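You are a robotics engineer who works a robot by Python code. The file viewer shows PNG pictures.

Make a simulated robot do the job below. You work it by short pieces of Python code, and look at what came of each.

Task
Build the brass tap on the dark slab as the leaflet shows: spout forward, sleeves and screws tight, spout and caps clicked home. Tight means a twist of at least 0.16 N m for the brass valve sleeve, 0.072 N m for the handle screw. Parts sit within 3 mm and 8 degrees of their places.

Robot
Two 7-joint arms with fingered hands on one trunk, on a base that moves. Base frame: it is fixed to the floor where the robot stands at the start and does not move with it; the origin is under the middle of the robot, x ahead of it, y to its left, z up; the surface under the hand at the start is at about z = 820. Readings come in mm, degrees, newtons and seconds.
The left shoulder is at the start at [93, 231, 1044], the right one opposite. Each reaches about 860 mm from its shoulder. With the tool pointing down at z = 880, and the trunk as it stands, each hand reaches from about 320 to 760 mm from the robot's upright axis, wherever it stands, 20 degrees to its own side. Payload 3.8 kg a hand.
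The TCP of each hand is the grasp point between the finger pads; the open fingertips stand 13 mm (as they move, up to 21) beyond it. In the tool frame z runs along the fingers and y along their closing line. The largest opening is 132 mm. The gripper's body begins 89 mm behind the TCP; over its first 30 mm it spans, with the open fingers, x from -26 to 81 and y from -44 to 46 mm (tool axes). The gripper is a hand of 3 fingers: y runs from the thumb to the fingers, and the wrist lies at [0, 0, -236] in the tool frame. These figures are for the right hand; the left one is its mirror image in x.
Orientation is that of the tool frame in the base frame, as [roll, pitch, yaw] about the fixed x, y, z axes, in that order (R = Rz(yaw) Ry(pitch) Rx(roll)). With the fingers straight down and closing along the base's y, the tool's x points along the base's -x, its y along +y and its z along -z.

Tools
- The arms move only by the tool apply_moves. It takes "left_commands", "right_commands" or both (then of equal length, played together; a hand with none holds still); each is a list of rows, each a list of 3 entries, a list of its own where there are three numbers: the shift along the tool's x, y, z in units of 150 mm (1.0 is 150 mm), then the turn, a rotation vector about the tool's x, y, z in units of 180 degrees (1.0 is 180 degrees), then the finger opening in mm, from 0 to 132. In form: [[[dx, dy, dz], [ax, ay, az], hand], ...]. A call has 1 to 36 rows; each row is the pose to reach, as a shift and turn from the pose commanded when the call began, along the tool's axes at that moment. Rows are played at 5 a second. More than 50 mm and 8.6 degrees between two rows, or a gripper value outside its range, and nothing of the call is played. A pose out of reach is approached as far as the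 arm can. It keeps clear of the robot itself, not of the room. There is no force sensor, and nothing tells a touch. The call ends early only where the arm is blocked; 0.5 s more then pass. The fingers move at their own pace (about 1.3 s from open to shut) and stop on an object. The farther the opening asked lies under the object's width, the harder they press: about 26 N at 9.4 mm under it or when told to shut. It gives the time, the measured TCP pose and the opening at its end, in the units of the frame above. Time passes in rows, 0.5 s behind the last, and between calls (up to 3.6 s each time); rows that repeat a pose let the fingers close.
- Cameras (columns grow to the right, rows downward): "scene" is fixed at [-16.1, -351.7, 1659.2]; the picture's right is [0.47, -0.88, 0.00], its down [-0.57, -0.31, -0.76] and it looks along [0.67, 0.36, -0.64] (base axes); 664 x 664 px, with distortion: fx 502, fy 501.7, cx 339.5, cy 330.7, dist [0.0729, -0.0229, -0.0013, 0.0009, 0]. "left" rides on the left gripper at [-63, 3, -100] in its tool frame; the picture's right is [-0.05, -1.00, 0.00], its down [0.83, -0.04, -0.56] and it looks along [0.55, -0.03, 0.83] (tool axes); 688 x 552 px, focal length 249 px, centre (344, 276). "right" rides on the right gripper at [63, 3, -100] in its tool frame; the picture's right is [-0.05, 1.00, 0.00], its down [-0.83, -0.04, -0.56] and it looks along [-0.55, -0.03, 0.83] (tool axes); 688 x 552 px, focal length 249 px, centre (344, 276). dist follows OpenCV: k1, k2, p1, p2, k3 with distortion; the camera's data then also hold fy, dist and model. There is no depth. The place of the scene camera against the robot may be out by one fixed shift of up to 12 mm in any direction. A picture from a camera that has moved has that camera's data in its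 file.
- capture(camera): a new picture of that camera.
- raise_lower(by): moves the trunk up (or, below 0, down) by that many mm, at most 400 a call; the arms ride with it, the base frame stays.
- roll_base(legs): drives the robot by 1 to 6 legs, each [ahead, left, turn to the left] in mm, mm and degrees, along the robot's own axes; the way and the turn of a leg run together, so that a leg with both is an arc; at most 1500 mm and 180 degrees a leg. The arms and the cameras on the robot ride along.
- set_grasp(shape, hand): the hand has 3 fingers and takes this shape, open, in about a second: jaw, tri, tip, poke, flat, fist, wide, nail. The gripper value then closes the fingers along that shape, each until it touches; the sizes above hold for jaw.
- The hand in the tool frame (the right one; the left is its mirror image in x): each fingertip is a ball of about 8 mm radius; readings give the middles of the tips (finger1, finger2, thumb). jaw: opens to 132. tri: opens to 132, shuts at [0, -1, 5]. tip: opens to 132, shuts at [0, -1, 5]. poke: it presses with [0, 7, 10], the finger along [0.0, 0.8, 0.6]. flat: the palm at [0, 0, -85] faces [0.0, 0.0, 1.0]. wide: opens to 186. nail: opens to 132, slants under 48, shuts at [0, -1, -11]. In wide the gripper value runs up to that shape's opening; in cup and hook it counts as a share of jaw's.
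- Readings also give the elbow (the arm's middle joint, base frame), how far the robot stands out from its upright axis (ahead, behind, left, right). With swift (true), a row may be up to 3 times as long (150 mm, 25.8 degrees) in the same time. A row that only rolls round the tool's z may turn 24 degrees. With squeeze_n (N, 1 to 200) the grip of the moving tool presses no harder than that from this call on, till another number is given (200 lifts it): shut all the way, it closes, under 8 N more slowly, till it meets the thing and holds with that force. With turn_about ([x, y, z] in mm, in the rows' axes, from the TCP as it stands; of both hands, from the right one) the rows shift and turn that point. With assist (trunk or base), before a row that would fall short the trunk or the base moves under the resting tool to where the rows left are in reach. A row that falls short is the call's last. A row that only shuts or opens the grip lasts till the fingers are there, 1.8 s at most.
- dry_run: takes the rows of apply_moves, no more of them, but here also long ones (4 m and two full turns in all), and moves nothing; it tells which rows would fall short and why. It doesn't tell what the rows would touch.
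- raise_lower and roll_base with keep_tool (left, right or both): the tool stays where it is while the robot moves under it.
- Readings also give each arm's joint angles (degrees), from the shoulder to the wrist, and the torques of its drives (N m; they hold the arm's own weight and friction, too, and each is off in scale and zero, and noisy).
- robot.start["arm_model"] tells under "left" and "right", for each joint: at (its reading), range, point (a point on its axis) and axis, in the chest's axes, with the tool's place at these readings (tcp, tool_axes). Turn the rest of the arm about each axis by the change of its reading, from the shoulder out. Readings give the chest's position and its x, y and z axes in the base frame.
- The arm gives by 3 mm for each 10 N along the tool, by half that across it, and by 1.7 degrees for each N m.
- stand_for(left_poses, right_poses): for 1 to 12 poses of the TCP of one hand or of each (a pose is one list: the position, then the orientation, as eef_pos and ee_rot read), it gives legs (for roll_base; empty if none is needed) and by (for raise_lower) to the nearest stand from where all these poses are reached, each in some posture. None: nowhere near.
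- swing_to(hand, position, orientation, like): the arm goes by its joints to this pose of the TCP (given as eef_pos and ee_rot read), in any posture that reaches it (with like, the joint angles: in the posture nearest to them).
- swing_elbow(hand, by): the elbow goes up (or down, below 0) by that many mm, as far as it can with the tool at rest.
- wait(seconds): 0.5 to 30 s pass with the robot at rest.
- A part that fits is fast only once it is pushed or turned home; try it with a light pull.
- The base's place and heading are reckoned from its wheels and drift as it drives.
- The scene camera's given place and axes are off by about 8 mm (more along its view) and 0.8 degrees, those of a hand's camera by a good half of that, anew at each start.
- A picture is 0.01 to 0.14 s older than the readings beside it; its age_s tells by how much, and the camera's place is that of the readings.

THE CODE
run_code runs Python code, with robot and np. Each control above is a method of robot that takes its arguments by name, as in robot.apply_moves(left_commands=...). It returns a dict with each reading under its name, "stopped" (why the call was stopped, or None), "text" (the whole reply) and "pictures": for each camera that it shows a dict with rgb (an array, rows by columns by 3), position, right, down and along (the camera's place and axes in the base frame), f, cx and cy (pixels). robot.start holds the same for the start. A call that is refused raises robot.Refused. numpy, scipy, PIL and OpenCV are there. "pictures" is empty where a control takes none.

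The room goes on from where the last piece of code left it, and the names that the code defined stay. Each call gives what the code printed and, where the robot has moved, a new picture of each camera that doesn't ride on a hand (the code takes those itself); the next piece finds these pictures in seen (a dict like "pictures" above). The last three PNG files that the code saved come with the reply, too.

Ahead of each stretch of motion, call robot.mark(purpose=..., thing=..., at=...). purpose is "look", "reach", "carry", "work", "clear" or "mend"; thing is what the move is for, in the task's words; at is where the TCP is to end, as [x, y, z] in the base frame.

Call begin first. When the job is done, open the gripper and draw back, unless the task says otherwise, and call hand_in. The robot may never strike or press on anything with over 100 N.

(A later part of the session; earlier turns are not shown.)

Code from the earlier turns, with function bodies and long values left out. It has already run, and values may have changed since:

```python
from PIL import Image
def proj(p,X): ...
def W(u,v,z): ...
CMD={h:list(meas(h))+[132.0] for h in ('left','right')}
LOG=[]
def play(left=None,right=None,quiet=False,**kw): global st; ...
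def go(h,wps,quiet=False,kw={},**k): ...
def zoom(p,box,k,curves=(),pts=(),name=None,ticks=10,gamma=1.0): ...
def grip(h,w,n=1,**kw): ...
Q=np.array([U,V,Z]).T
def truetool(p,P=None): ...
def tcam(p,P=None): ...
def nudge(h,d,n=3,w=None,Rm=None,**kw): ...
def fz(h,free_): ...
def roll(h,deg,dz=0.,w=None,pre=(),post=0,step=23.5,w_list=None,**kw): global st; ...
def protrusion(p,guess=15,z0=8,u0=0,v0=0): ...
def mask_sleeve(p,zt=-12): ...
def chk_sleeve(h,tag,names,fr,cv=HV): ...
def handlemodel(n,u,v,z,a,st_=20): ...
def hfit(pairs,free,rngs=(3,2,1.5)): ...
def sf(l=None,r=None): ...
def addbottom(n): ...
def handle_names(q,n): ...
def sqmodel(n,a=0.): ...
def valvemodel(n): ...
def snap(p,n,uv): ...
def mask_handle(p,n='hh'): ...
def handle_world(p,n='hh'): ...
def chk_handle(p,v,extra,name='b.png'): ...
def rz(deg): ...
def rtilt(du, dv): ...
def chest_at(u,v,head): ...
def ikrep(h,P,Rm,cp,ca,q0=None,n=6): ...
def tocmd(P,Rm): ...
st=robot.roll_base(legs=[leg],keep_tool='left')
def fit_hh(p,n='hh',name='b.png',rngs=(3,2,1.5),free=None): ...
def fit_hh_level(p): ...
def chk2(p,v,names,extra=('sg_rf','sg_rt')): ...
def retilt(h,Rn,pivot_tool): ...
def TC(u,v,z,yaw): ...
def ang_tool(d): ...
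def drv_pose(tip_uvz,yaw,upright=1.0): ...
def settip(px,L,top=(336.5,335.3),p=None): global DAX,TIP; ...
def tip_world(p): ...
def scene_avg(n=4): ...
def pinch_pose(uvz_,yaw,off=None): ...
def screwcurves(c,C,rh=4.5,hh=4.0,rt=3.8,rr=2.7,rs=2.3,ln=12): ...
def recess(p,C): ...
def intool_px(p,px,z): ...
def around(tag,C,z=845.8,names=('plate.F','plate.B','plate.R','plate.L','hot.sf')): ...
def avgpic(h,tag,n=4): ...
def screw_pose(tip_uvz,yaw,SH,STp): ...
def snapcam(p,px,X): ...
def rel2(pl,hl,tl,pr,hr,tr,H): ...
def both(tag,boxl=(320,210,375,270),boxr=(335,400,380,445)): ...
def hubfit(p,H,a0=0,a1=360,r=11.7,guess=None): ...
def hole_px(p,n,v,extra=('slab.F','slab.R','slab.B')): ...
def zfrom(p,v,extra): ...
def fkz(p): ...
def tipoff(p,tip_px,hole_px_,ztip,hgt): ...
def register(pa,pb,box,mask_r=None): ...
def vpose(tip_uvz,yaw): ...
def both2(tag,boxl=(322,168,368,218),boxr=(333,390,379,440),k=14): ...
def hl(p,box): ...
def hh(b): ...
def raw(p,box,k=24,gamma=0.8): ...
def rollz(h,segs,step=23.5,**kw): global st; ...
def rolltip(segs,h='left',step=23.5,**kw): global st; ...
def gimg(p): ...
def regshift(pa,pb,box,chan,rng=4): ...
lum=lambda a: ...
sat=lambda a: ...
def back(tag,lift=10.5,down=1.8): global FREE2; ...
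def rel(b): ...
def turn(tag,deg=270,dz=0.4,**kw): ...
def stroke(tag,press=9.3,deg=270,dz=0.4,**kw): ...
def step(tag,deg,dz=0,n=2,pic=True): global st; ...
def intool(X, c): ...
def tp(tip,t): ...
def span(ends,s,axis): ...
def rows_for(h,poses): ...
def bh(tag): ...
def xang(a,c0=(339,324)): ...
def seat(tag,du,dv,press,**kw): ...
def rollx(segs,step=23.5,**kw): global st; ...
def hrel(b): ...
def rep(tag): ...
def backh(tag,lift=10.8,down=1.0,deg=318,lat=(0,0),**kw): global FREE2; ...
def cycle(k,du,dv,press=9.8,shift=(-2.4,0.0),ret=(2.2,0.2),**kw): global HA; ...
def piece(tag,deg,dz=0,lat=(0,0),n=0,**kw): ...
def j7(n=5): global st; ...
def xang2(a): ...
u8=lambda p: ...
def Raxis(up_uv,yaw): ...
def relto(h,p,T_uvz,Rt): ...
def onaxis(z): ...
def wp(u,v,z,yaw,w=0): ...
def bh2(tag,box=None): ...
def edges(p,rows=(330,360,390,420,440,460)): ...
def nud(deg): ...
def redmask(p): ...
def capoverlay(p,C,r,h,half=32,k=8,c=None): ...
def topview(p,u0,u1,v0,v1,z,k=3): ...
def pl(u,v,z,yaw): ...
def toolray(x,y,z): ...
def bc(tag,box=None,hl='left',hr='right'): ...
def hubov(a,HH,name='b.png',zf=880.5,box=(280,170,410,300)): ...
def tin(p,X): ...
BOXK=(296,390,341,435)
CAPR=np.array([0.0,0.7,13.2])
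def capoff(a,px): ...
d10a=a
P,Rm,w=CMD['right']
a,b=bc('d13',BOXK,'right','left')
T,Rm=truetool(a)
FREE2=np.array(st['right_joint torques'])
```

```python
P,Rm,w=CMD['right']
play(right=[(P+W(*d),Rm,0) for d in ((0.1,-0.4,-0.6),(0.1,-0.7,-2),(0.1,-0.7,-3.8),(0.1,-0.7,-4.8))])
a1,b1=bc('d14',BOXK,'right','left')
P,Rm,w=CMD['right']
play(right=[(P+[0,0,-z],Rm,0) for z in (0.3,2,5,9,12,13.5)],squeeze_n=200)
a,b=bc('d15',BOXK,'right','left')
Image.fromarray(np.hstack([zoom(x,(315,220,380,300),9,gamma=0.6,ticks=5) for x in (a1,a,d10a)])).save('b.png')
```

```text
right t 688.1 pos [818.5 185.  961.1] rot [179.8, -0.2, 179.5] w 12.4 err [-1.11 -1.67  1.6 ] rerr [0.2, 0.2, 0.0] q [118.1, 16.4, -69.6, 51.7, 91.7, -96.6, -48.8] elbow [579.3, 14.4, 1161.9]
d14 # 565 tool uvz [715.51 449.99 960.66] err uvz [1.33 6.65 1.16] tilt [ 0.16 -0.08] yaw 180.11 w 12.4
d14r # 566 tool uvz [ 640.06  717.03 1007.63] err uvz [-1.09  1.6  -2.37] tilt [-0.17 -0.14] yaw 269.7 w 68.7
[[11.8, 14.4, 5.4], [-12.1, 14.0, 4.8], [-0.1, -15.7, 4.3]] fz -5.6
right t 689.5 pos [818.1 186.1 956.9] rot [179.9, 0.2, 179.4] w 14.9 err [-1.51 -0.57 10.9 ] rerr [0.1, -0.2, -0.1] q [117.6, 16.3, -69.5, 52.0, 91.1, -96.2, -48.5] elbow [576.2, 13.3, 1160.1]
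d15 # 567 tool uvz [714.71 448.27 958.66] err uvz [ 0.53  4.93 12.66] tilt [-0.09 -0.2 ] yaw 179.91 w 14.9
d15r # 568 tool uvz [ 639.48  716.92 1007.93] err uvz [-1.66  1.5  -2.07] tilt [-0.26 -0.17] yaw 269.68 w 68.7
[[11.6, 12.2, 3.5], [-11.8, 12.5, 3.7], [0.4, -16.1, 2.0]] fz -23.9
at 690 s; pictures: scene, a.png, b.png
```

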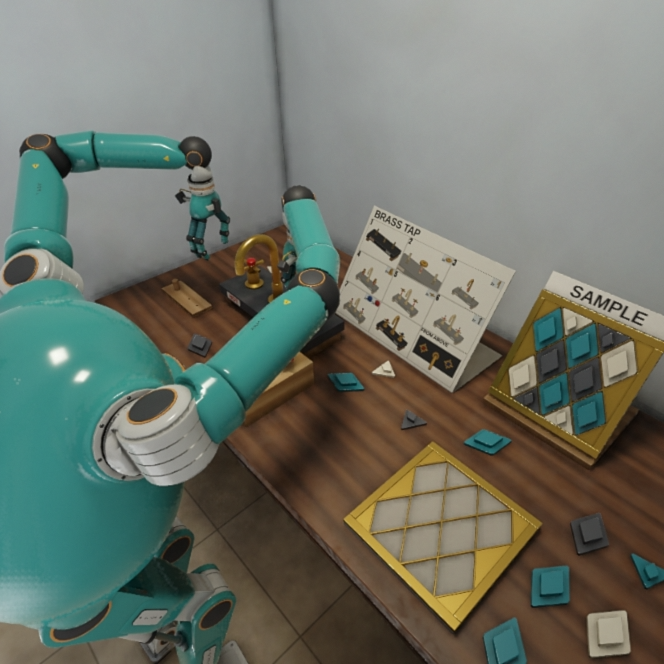

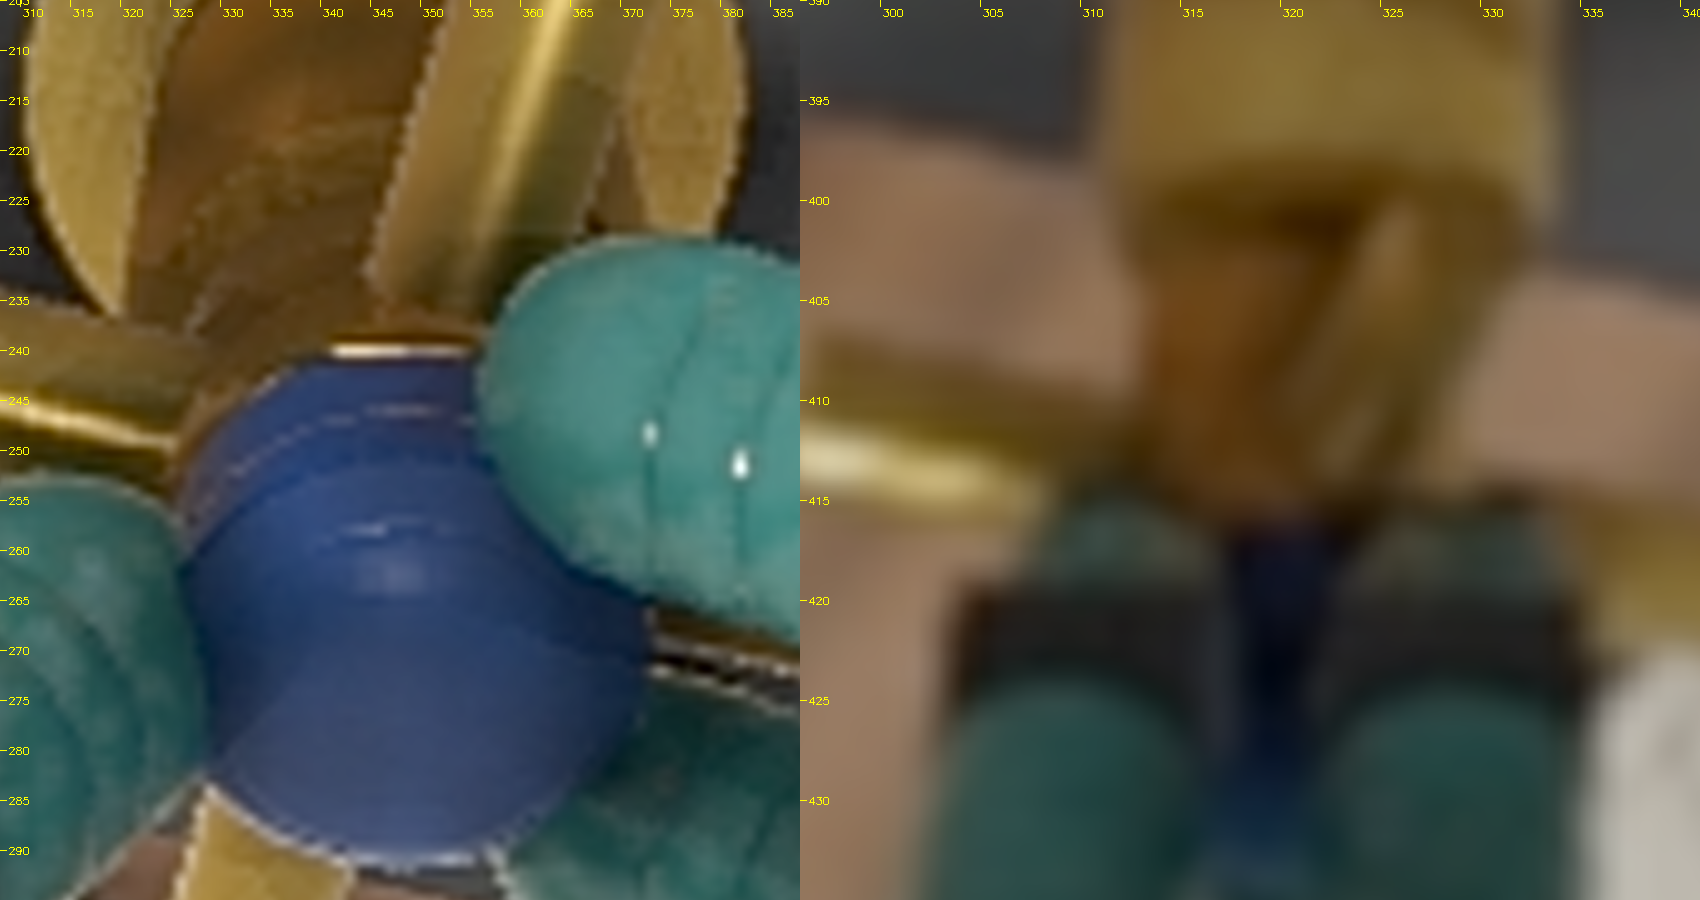

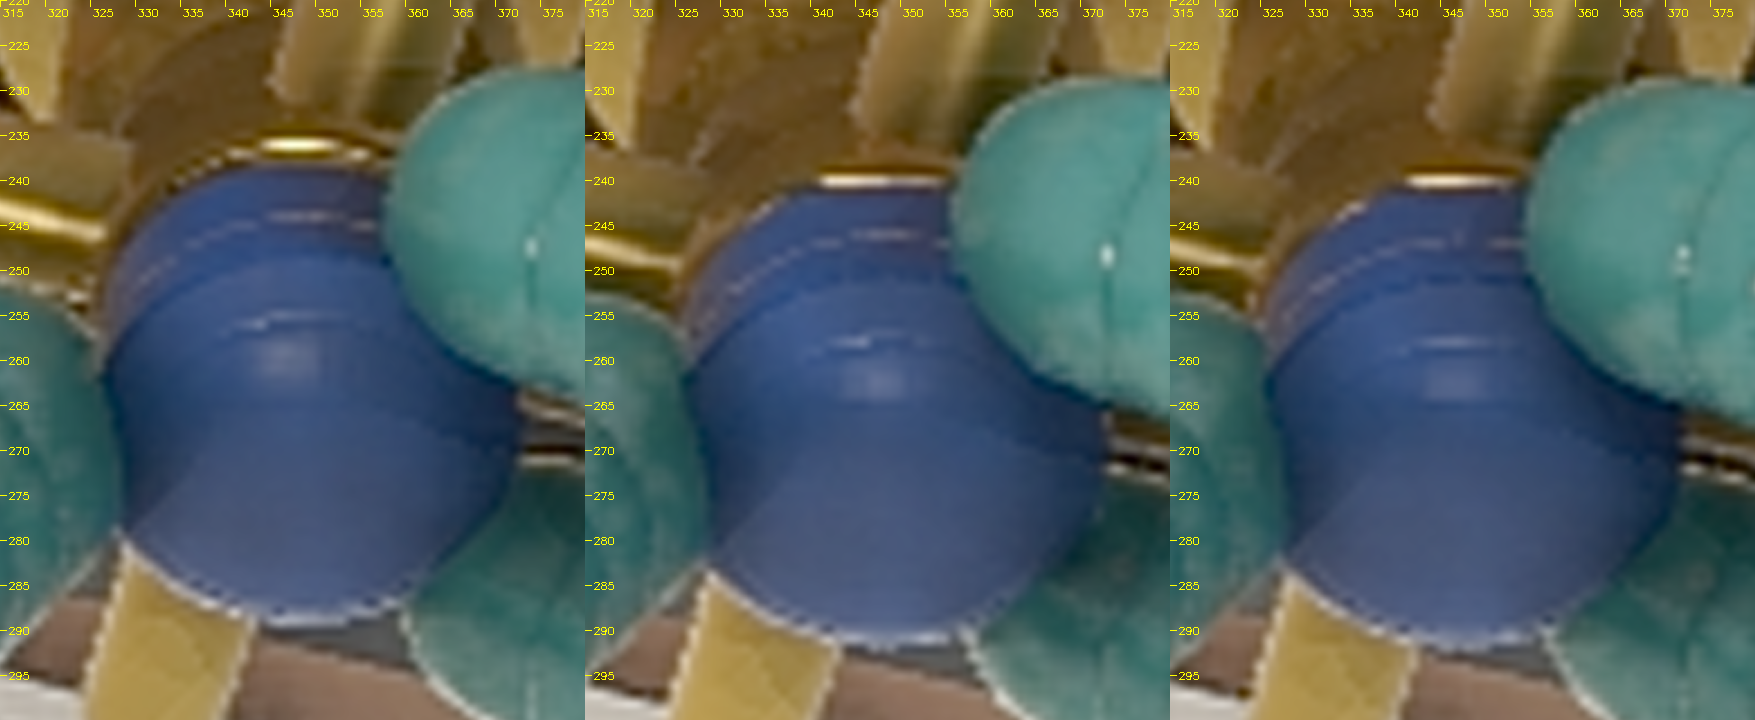

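```python
d15a=a
P,Rm,w=CMD['right']
play(right=[(P+[0,0,z],Rm,0) for z in (2,6,9.5,11)])
print(fz('right',FREE2))
play(right=[tuple(CMD['right'])]*2,squeeze_n=3)
a,b=bc('d16',BOXK,'right','left')
Image.fromarray(np.hstack([zoom(x,(315,220,380,300),9,gamma=0.6,ticks=5) for x in (a1,d15a,a)])).save('b.png')
```

```text
right t 690.6 pos [818.4 186.5 959.6] rot [179.8, -0.1, 179.5] w 14.9 err [-1.21 -0.17  2.6 ] rerr [0.2, 0.1, 0.0] q [117.7, 16.5, -69.3, 52.2, 91.2, -96.6, -48.4] elbow [577.4, 13.1, 1162.9]
-4.939300373249272
right t 691.5 pos [818.4 186.8 960. ] rot [179.8, -0.1, 179.5] w 14.2 err [-1.21  0.13  3.  ] rerr [0.2, 0.1, 0.0] q [117.7, 16.4, -69.3, 52.2, 91.2, -96.6, -48.4] elbow [577.4, 13.1, 1162.9]
d16 # 569 tool uvz [715.23 449.12 959.99] err uvz [1.05 5.77 2.99] tilt [ 0.15 -0.15] yaw 179.98 w 14.2
d16r # 570 tool uvz [ 639.98  717.65 1007.49] err uvz [-1.17  2.22 -2.51] tilt [-0.38 -0.16] yaw 269.69 w 68.7
[[12.0, 13.9, 4.6], [-11.5, 13.9, 5.0], [-0.1, -16.7, 3.5]] fz -5.3
at 691 s; pictures: scene, a.png, b.png
```

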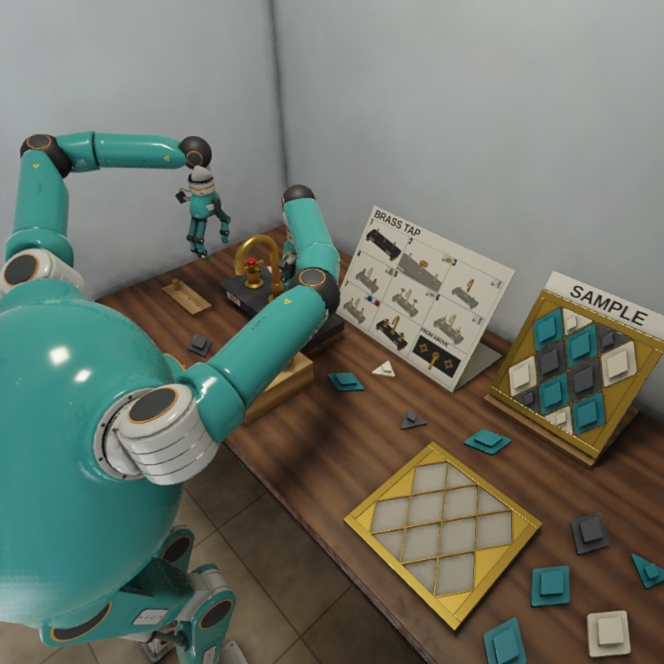

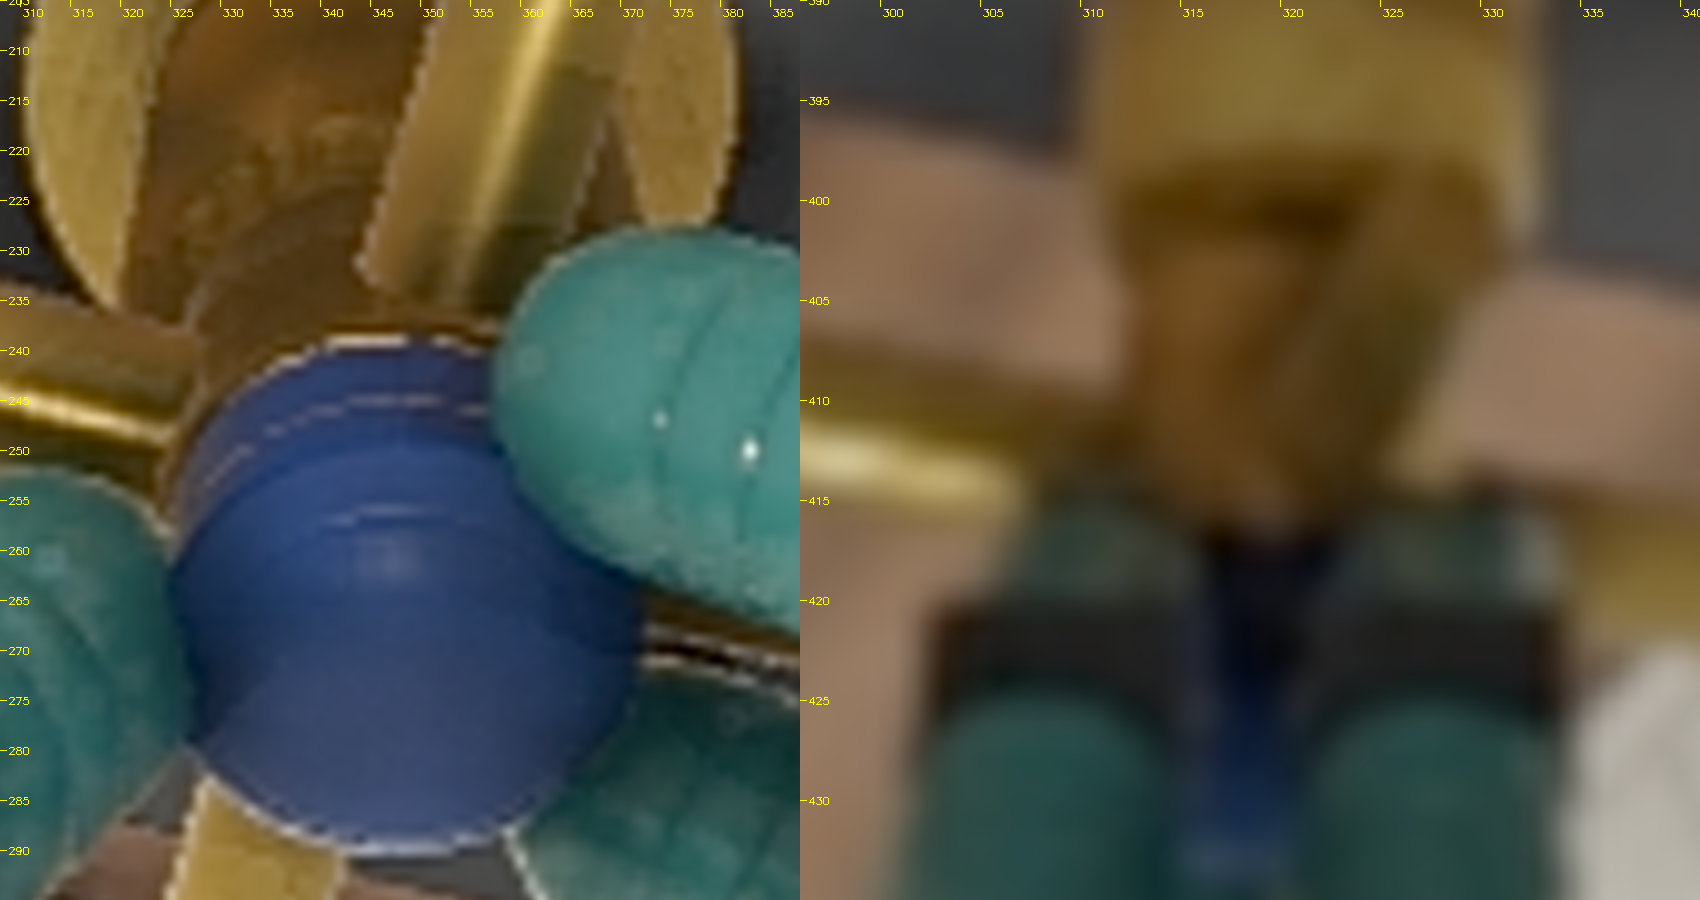

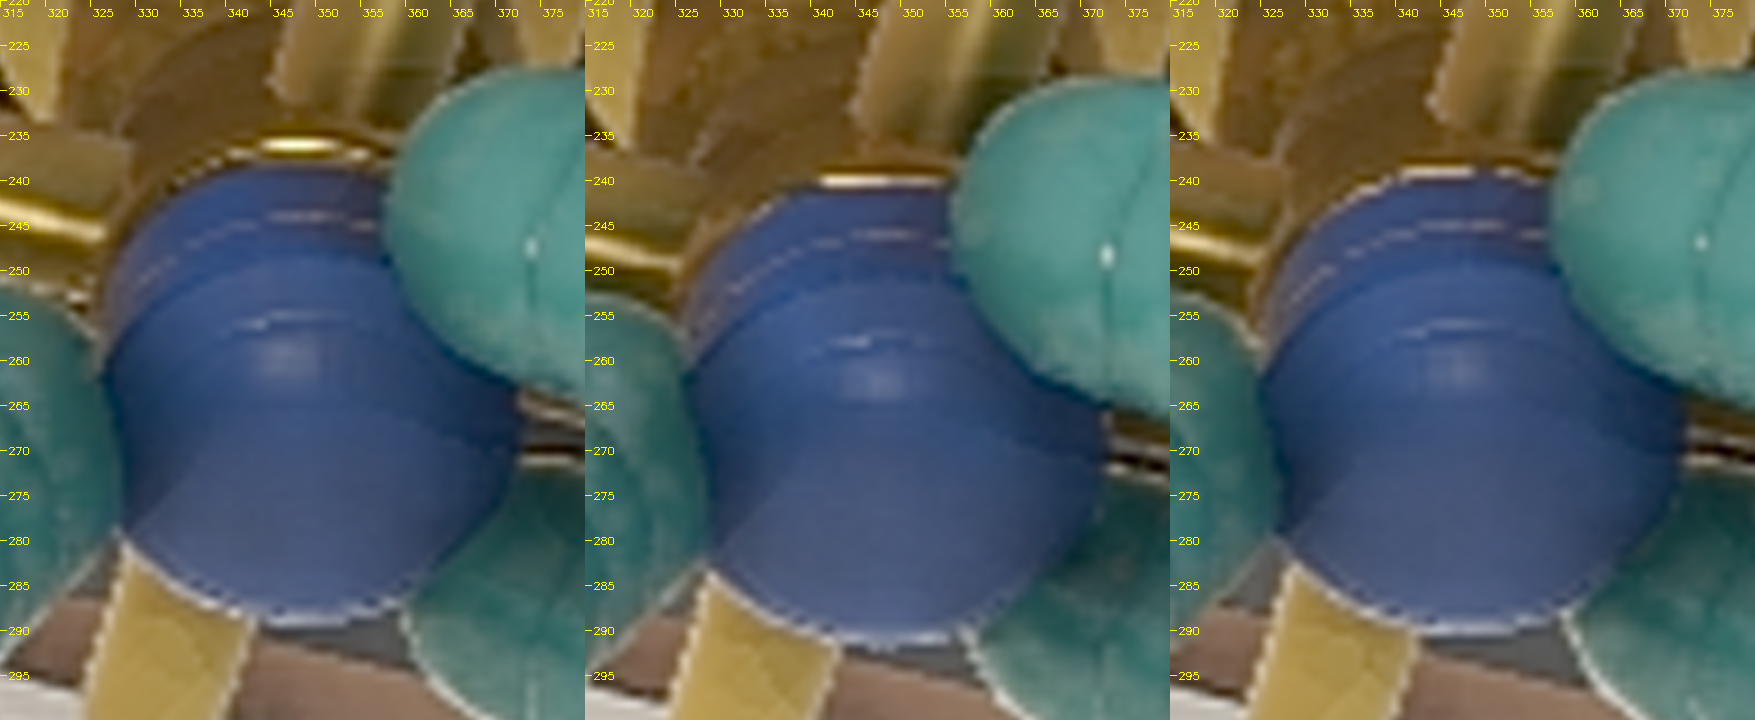

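```python
d16a=a
P,Rm,w=CMD['right']
play(right=[(P+[0,0,z],Rm,0) for z in (1.5,3.5,5,6,6.6)])
a,b=bc('d17',BOXK,'right','left')
Image.fromarray(np.hstack([zoom(x,(315,220,380,300),9,gamma=0.6,ticks=5) for x in (a1,d16a,a)])).save('b.png')
```

```text
right t 692.8 pos [820.6 188.5 960.5] rot [-179.9, -0.5, 179.5] w 13.4 err [ 0.99  1.83 -3.1 ] rerr [-0.1, 0.5, 0.01] q [118.0, 16.1, -69.2, 51.5, 91.2, -97.1, -48.7] elbow [578.2, 14.9, 1159.2]
d17 # 571 tool uvz [715.35 449.01 961.48] err uvz [ 1.17  5.67 -2.12] tilt [0.35 0.2 ] yaw 180.0 w 13.4
d17r # 572 tool uvz [ 640.43  717.5  1007.58] err uvz [-0.72  2.08 -2.42] tilt [-0.37 -0.16] yaw 269.68 w 68.7
[[12.0, 13.9, 4.6], [-11.8, 15.6, 4.0], [0.3, -17.7, 4.6]] fz 4.0
at 693 s; pictures: scene, a.png, b.png
```

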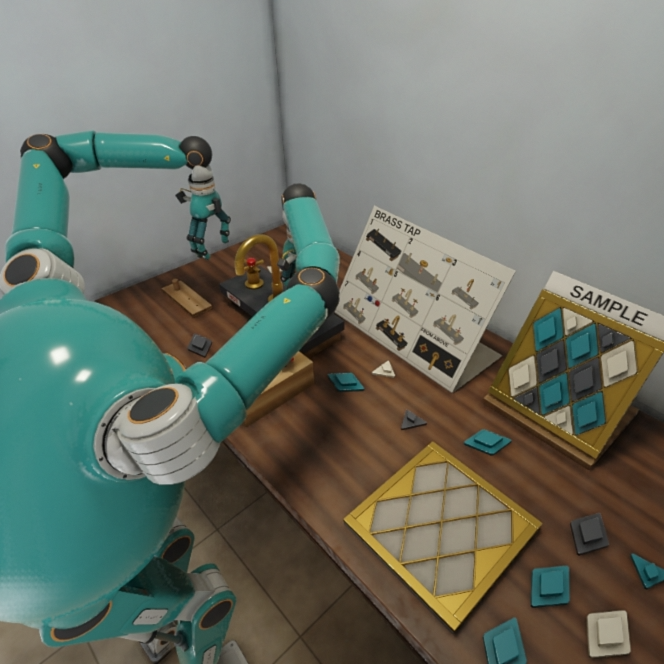

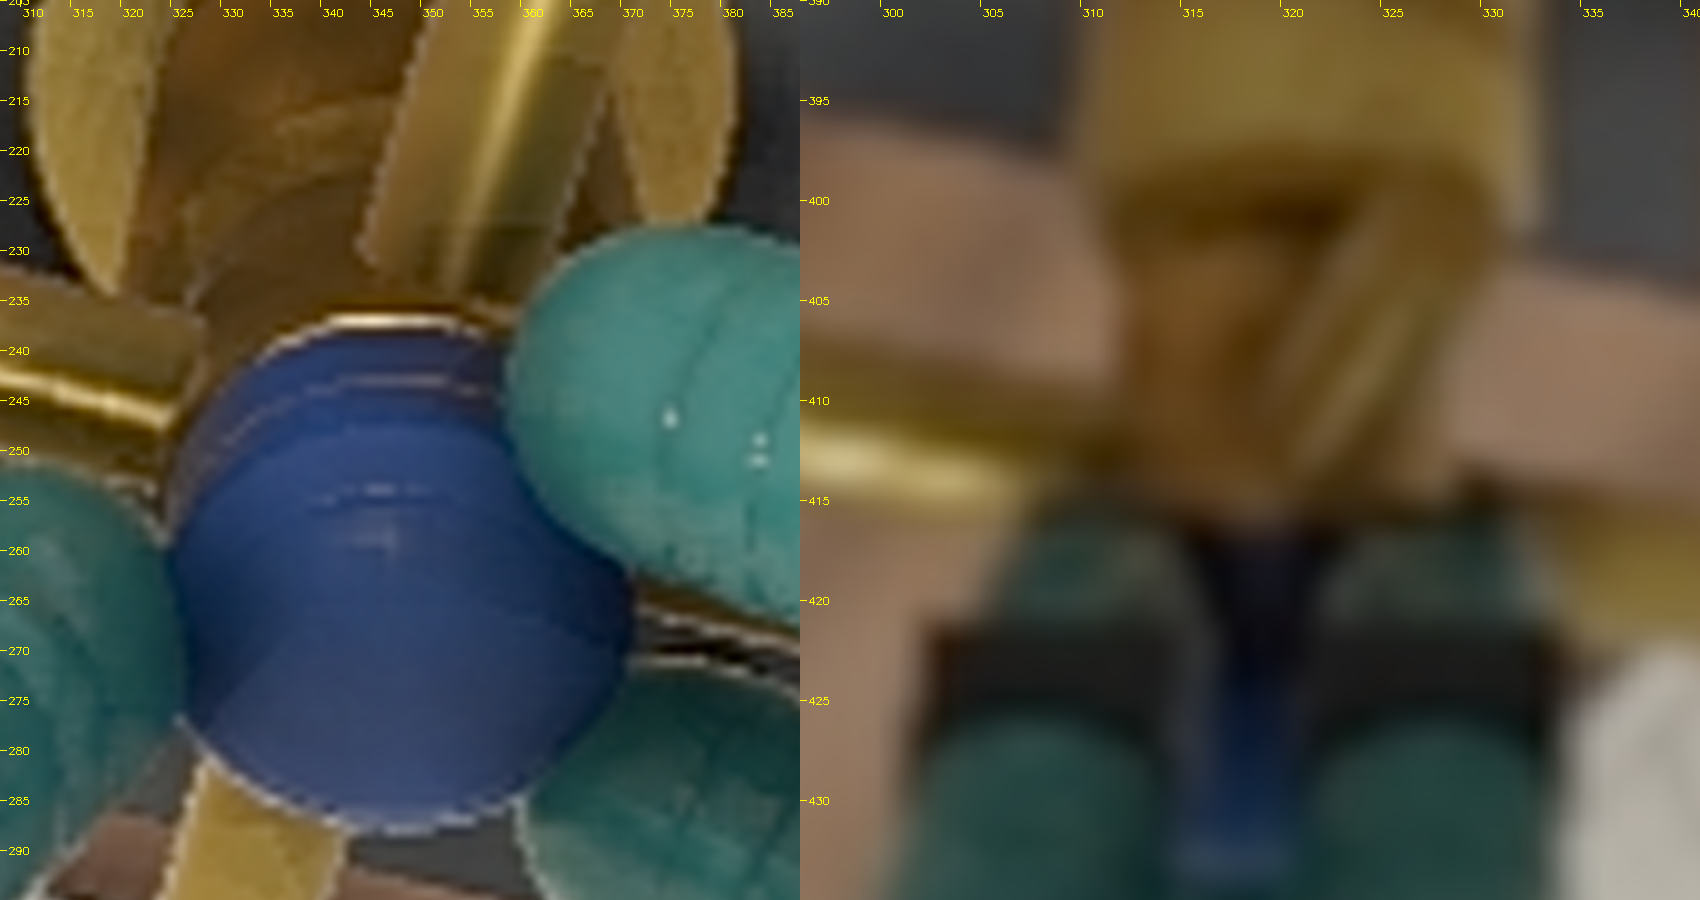

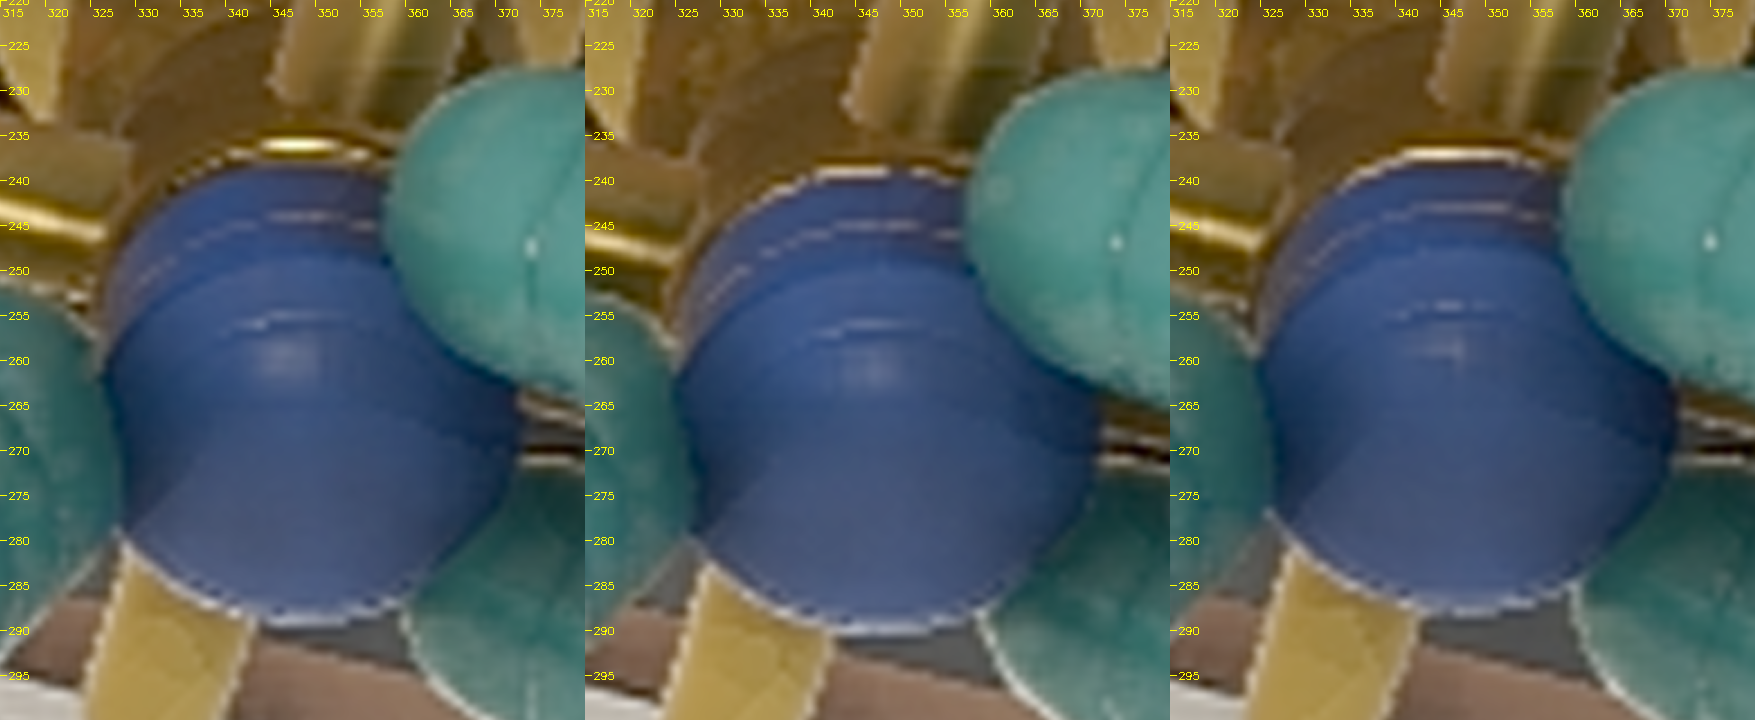

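```python
robot.mark(purpose='clear',thing='blue cap',at=[float(x) for x in TC(715,240,1030,200)[0]])
grip('right',48)
print(st['right_fingertips'],fz('right',FREE2))
a=avgpic('right','d18',3)
zoom(a,(290,200,400,300),8,gamma=0.7,name='b.png')
P,Rm,w=CMD['right']
go('right',[(P+[0,0,36],Rm,56),wp(716,380,1025,190,64),wp(715,240,1030,215,70)],vmax=32)
r_=avgpic('right','d19',4);l_=avgpic('left','d19l',4)
Image.fromarray(np.hstack([u8(l_),u8(r_)])).save('c.png')
```

```text
right t 694.1 pos [819.4 187.7 962.1] rot [180.0, -0.3, 179.5] w 47.4 err [-0.21  1.03 -1.5 ] rerr [0.0, 0.3, 0.0] q [118.1, 16.2, -69.1, 51.7, 91.2, -97.1, -48.6] elbow [576.0, 17.9, 1160.8]
[[12.0, 32.4, 6.1], [-12.0, 31.4, 5.1], [0.3, -32.9, 3.9]] -0.2827112937469938
d18 # 573 tool uvz [715.6  448.35 961.76] err uvz [ 1.42  5.01 -1.84] tilt [ 0.23 -0.01] yaw 180.1 w 47.4
right t 696.5 pos [ 750.1   -9.5 1027.4] rot [179.9, 0.1, -145.7] w 68.9 err [ 0.53  0.28 -2.6 ] rerr [0.14, -0.03, -0.2] q [114.8, 50.5, -66.3, 79.5, 98.6, -102.9, -88.4] elbow [497.8, -157.4, 1194.6]
d19 # 574 tool uvz [ 717.17  240.98 1028.32] err uvz [ 5.25  6.2  -1.68] tilt [ 0.02 -0.28] yaw 214.96 w 68.9
d19l # 575 tool uvz [ 640.36  717.58 1007.19] err uvz [-0.78  2.15 -2.81] tilt [-0.35 -0.15] yaw 269.69 w 68.7
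at 696 s; pictures: scene, b.png, c.png
```

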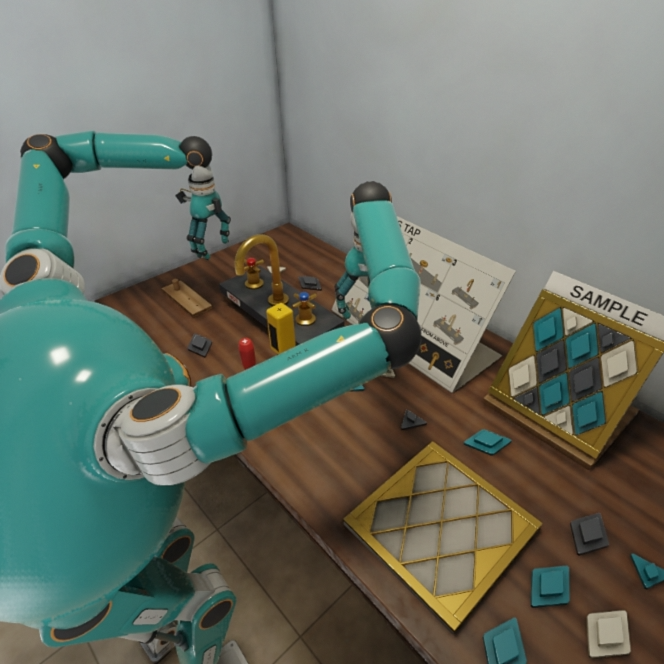

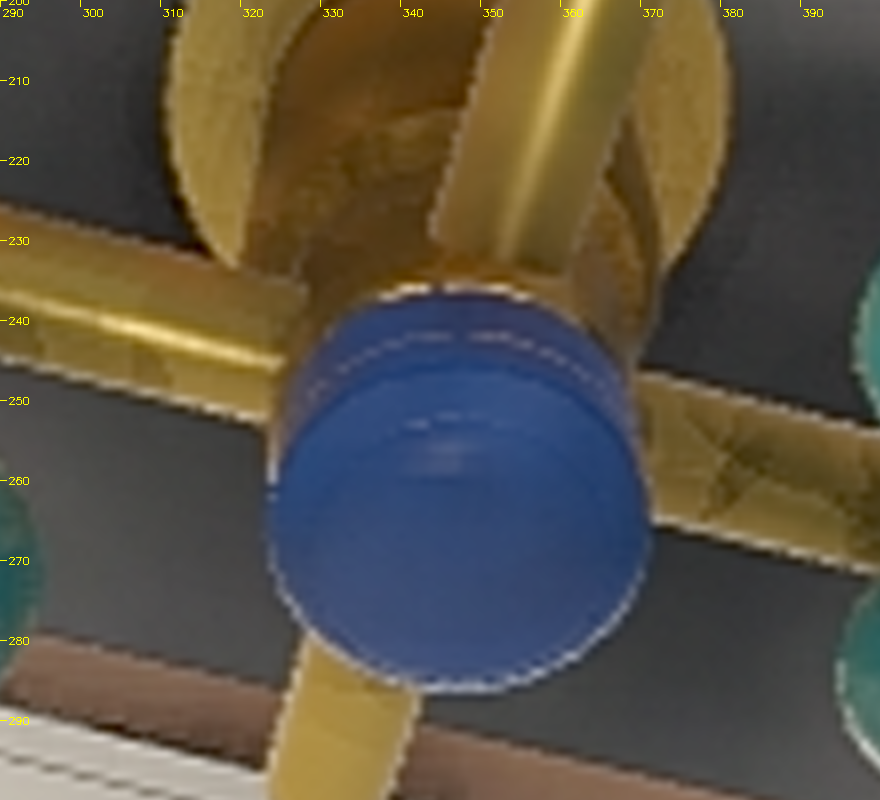

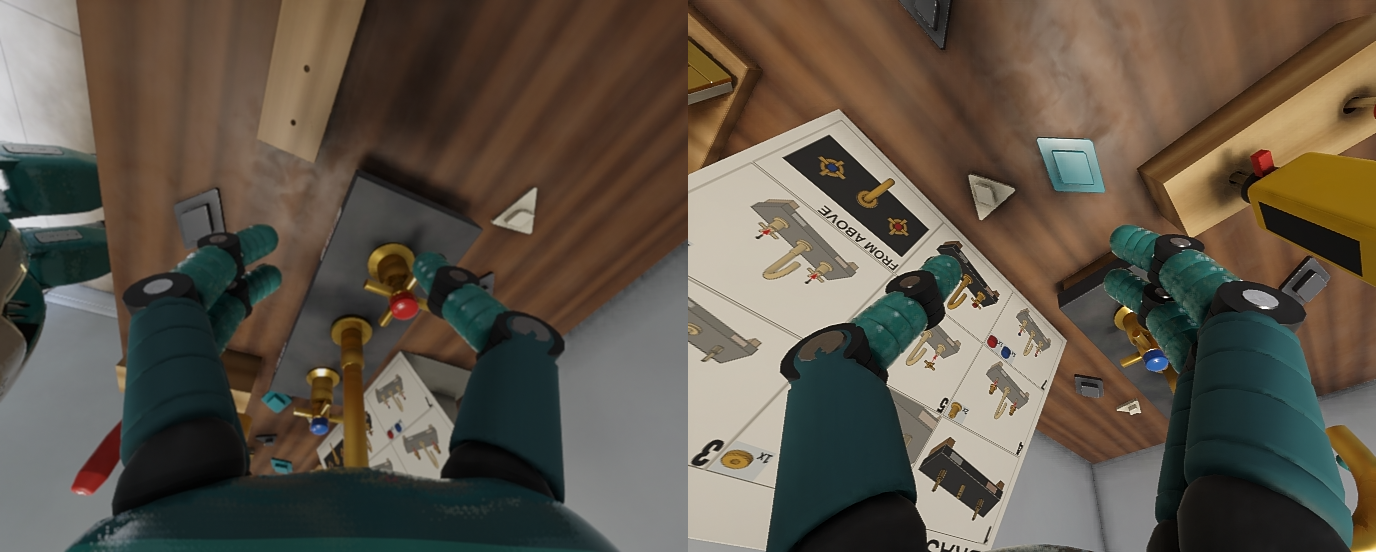

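```python
acc=np.mean([np.asarray(robot.capture(camera='scene')['pictures']['scene']['rgb']).astype(np.float32) for k in range(6)],0)
s0=robot.start['pictures']['scene']
Image.fromarray(np.hstack([zoom(s0,(140,190,664,664),1.7,ticks=0),zoom({'rgb':acc},(140,190,664,664),1.7,ticks=0)])).save('a.png')
c=tcam(l_)
arc=np.array([[714.5-55+55*np.cos(t),558.5,1027+55*np.sin(t)] for t in np.linspace(0,np.pi,30)]+[[714.5,558.5,z] for z in np.linspace(885,1027,20)])
sc=dict(seen['scene']);sc['rgb']=acc
Image.fromarray(np.hstack([zoom({'rgb':acc},(205,220,345,360),6,ticks=0,gamma=0.8),zoom(l_,(290,230,450,470),3.5,ticks=0,gamma=0.7)])).save('b.png')
print(st['left_width'],st['right_width'])
```

```text
68.7 68.9
at 696 s; pictures: a.png, b.png
```

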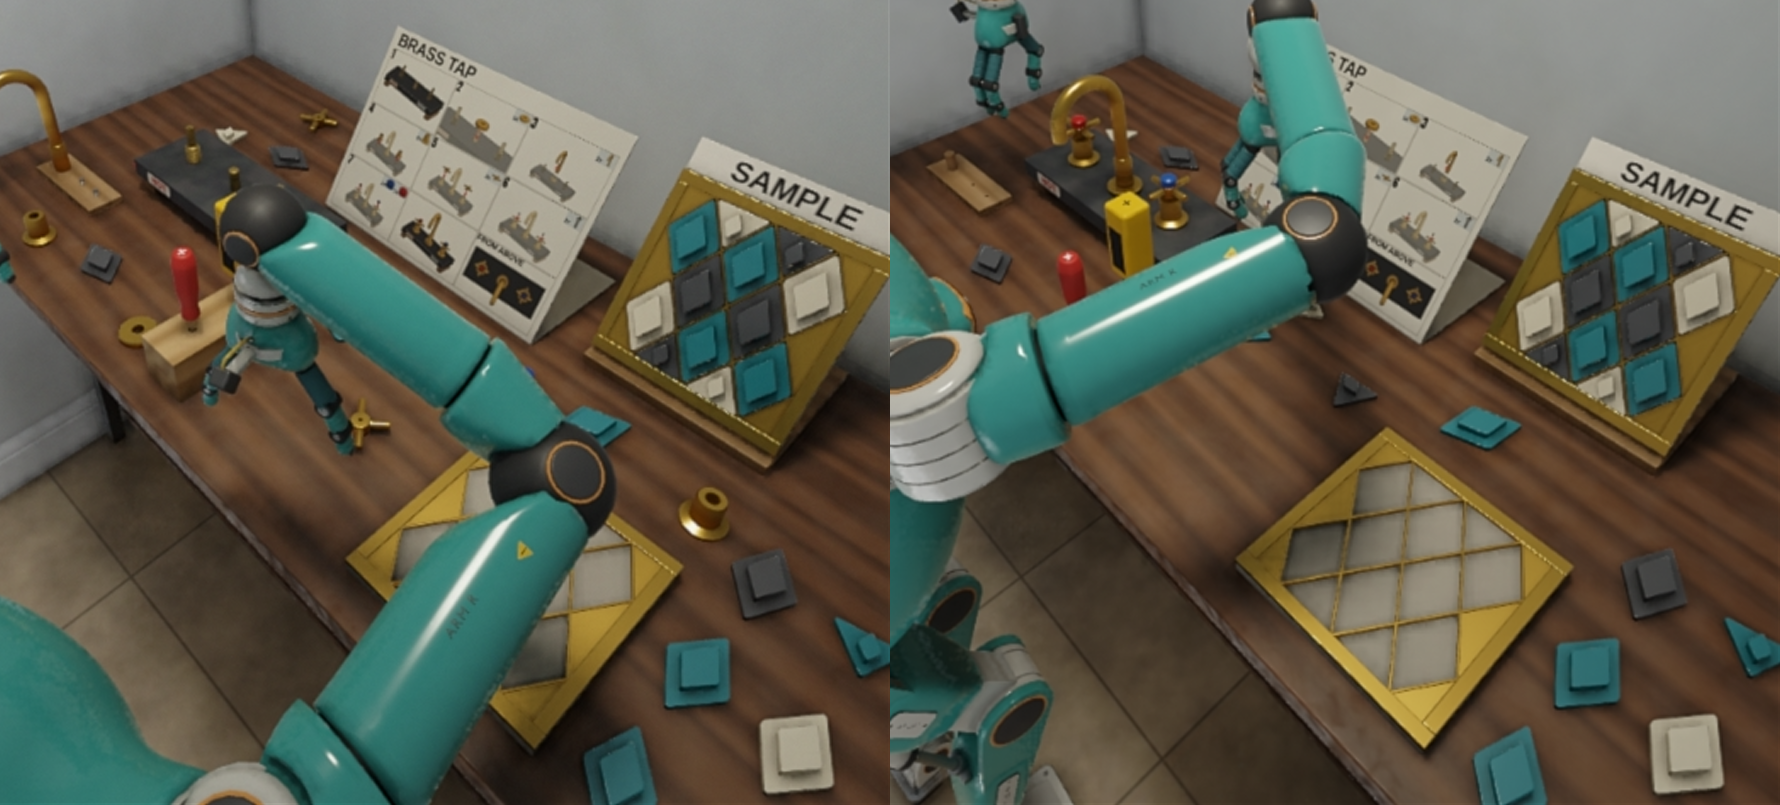

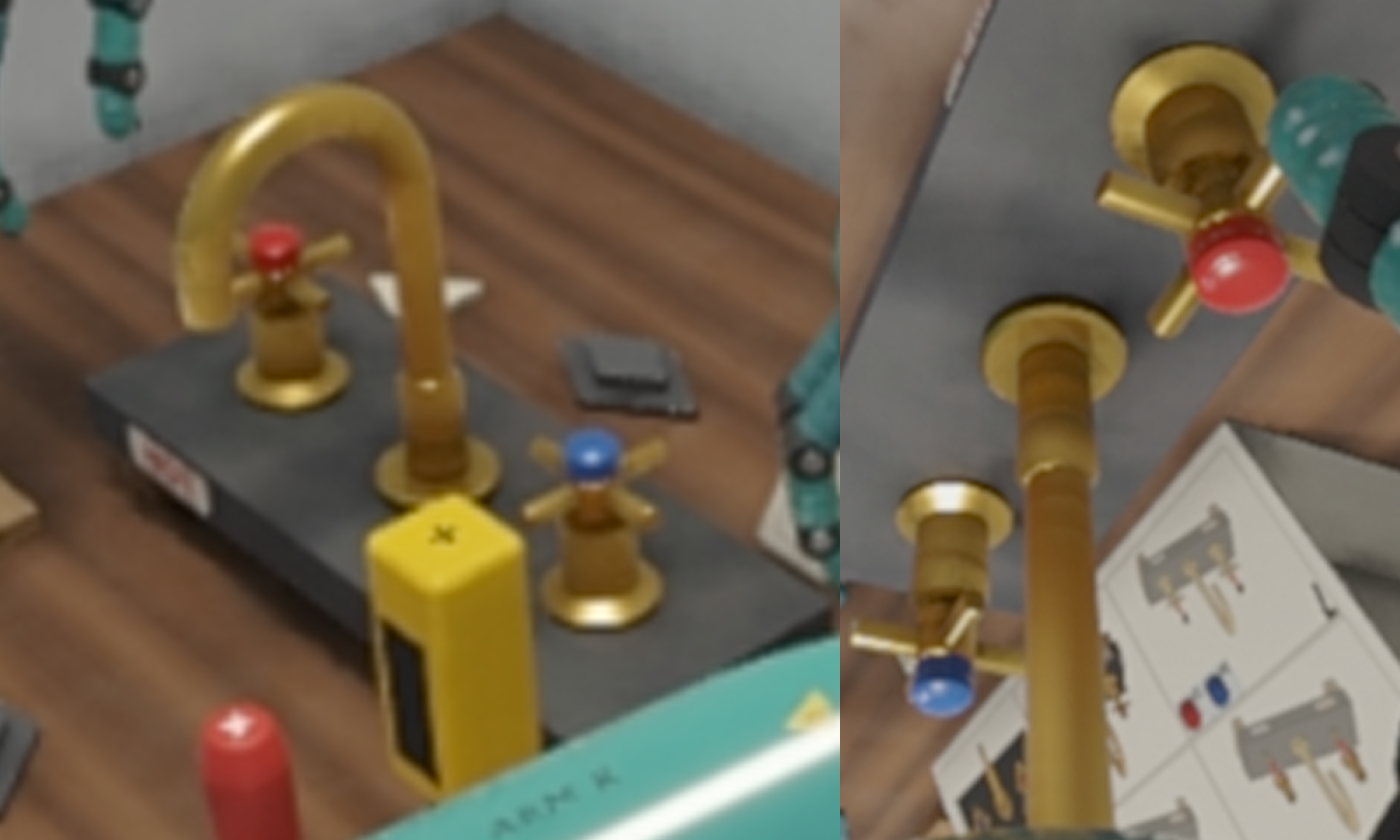

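```python
def arcpts(ang):
    d=np.array([-np.cos(np.radians(ang)),np.sin(np.radians(ang)),0]);B=np.array([714.5,559,0.])
    return np.array([B+d*(55-55*np.cos(t))+[0,0,1025+55*np.sin(t)] for t in np.linspace(0,np.pi,25)]+[B+d*110+[0,0,z] for z in (1020,1015,1010)]+[B+[0,0,z] for z in np.linspace(885,1025,15)])
ims=[]
for i in (488,497+1,514,518):
    p=LOG[i];c=tcam(p)
    ims.append(zoom(p,(0,150,688,552),1.25,curves=[proj(c,arcpts(8)),proj(c,arcpts(0)),proj(c,arcpts(-8))],ticks=0,gamma=0.7))
Image.fromarray(np.vstack([np.hstack(ims[:2]),np.hstack(ims[2:])])).save('a.png')
```

```text
at 696 s; pictures: a.png
```

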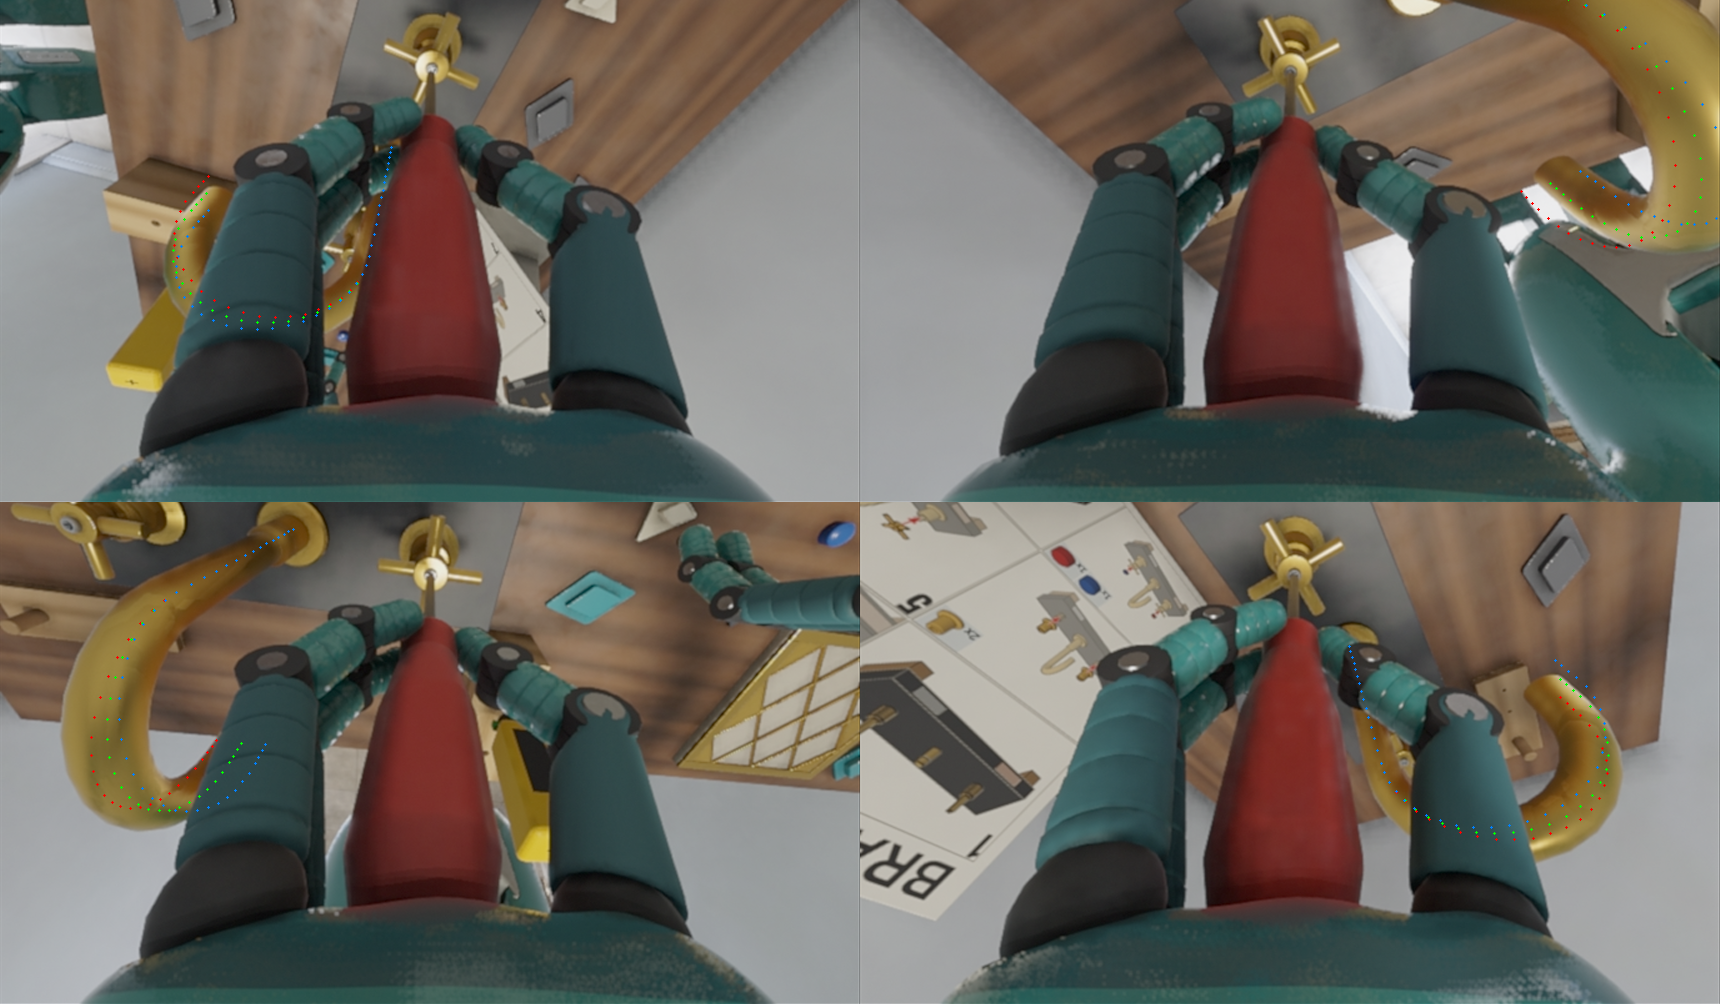

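Request:
hand_in()

```text
Handed in.
```

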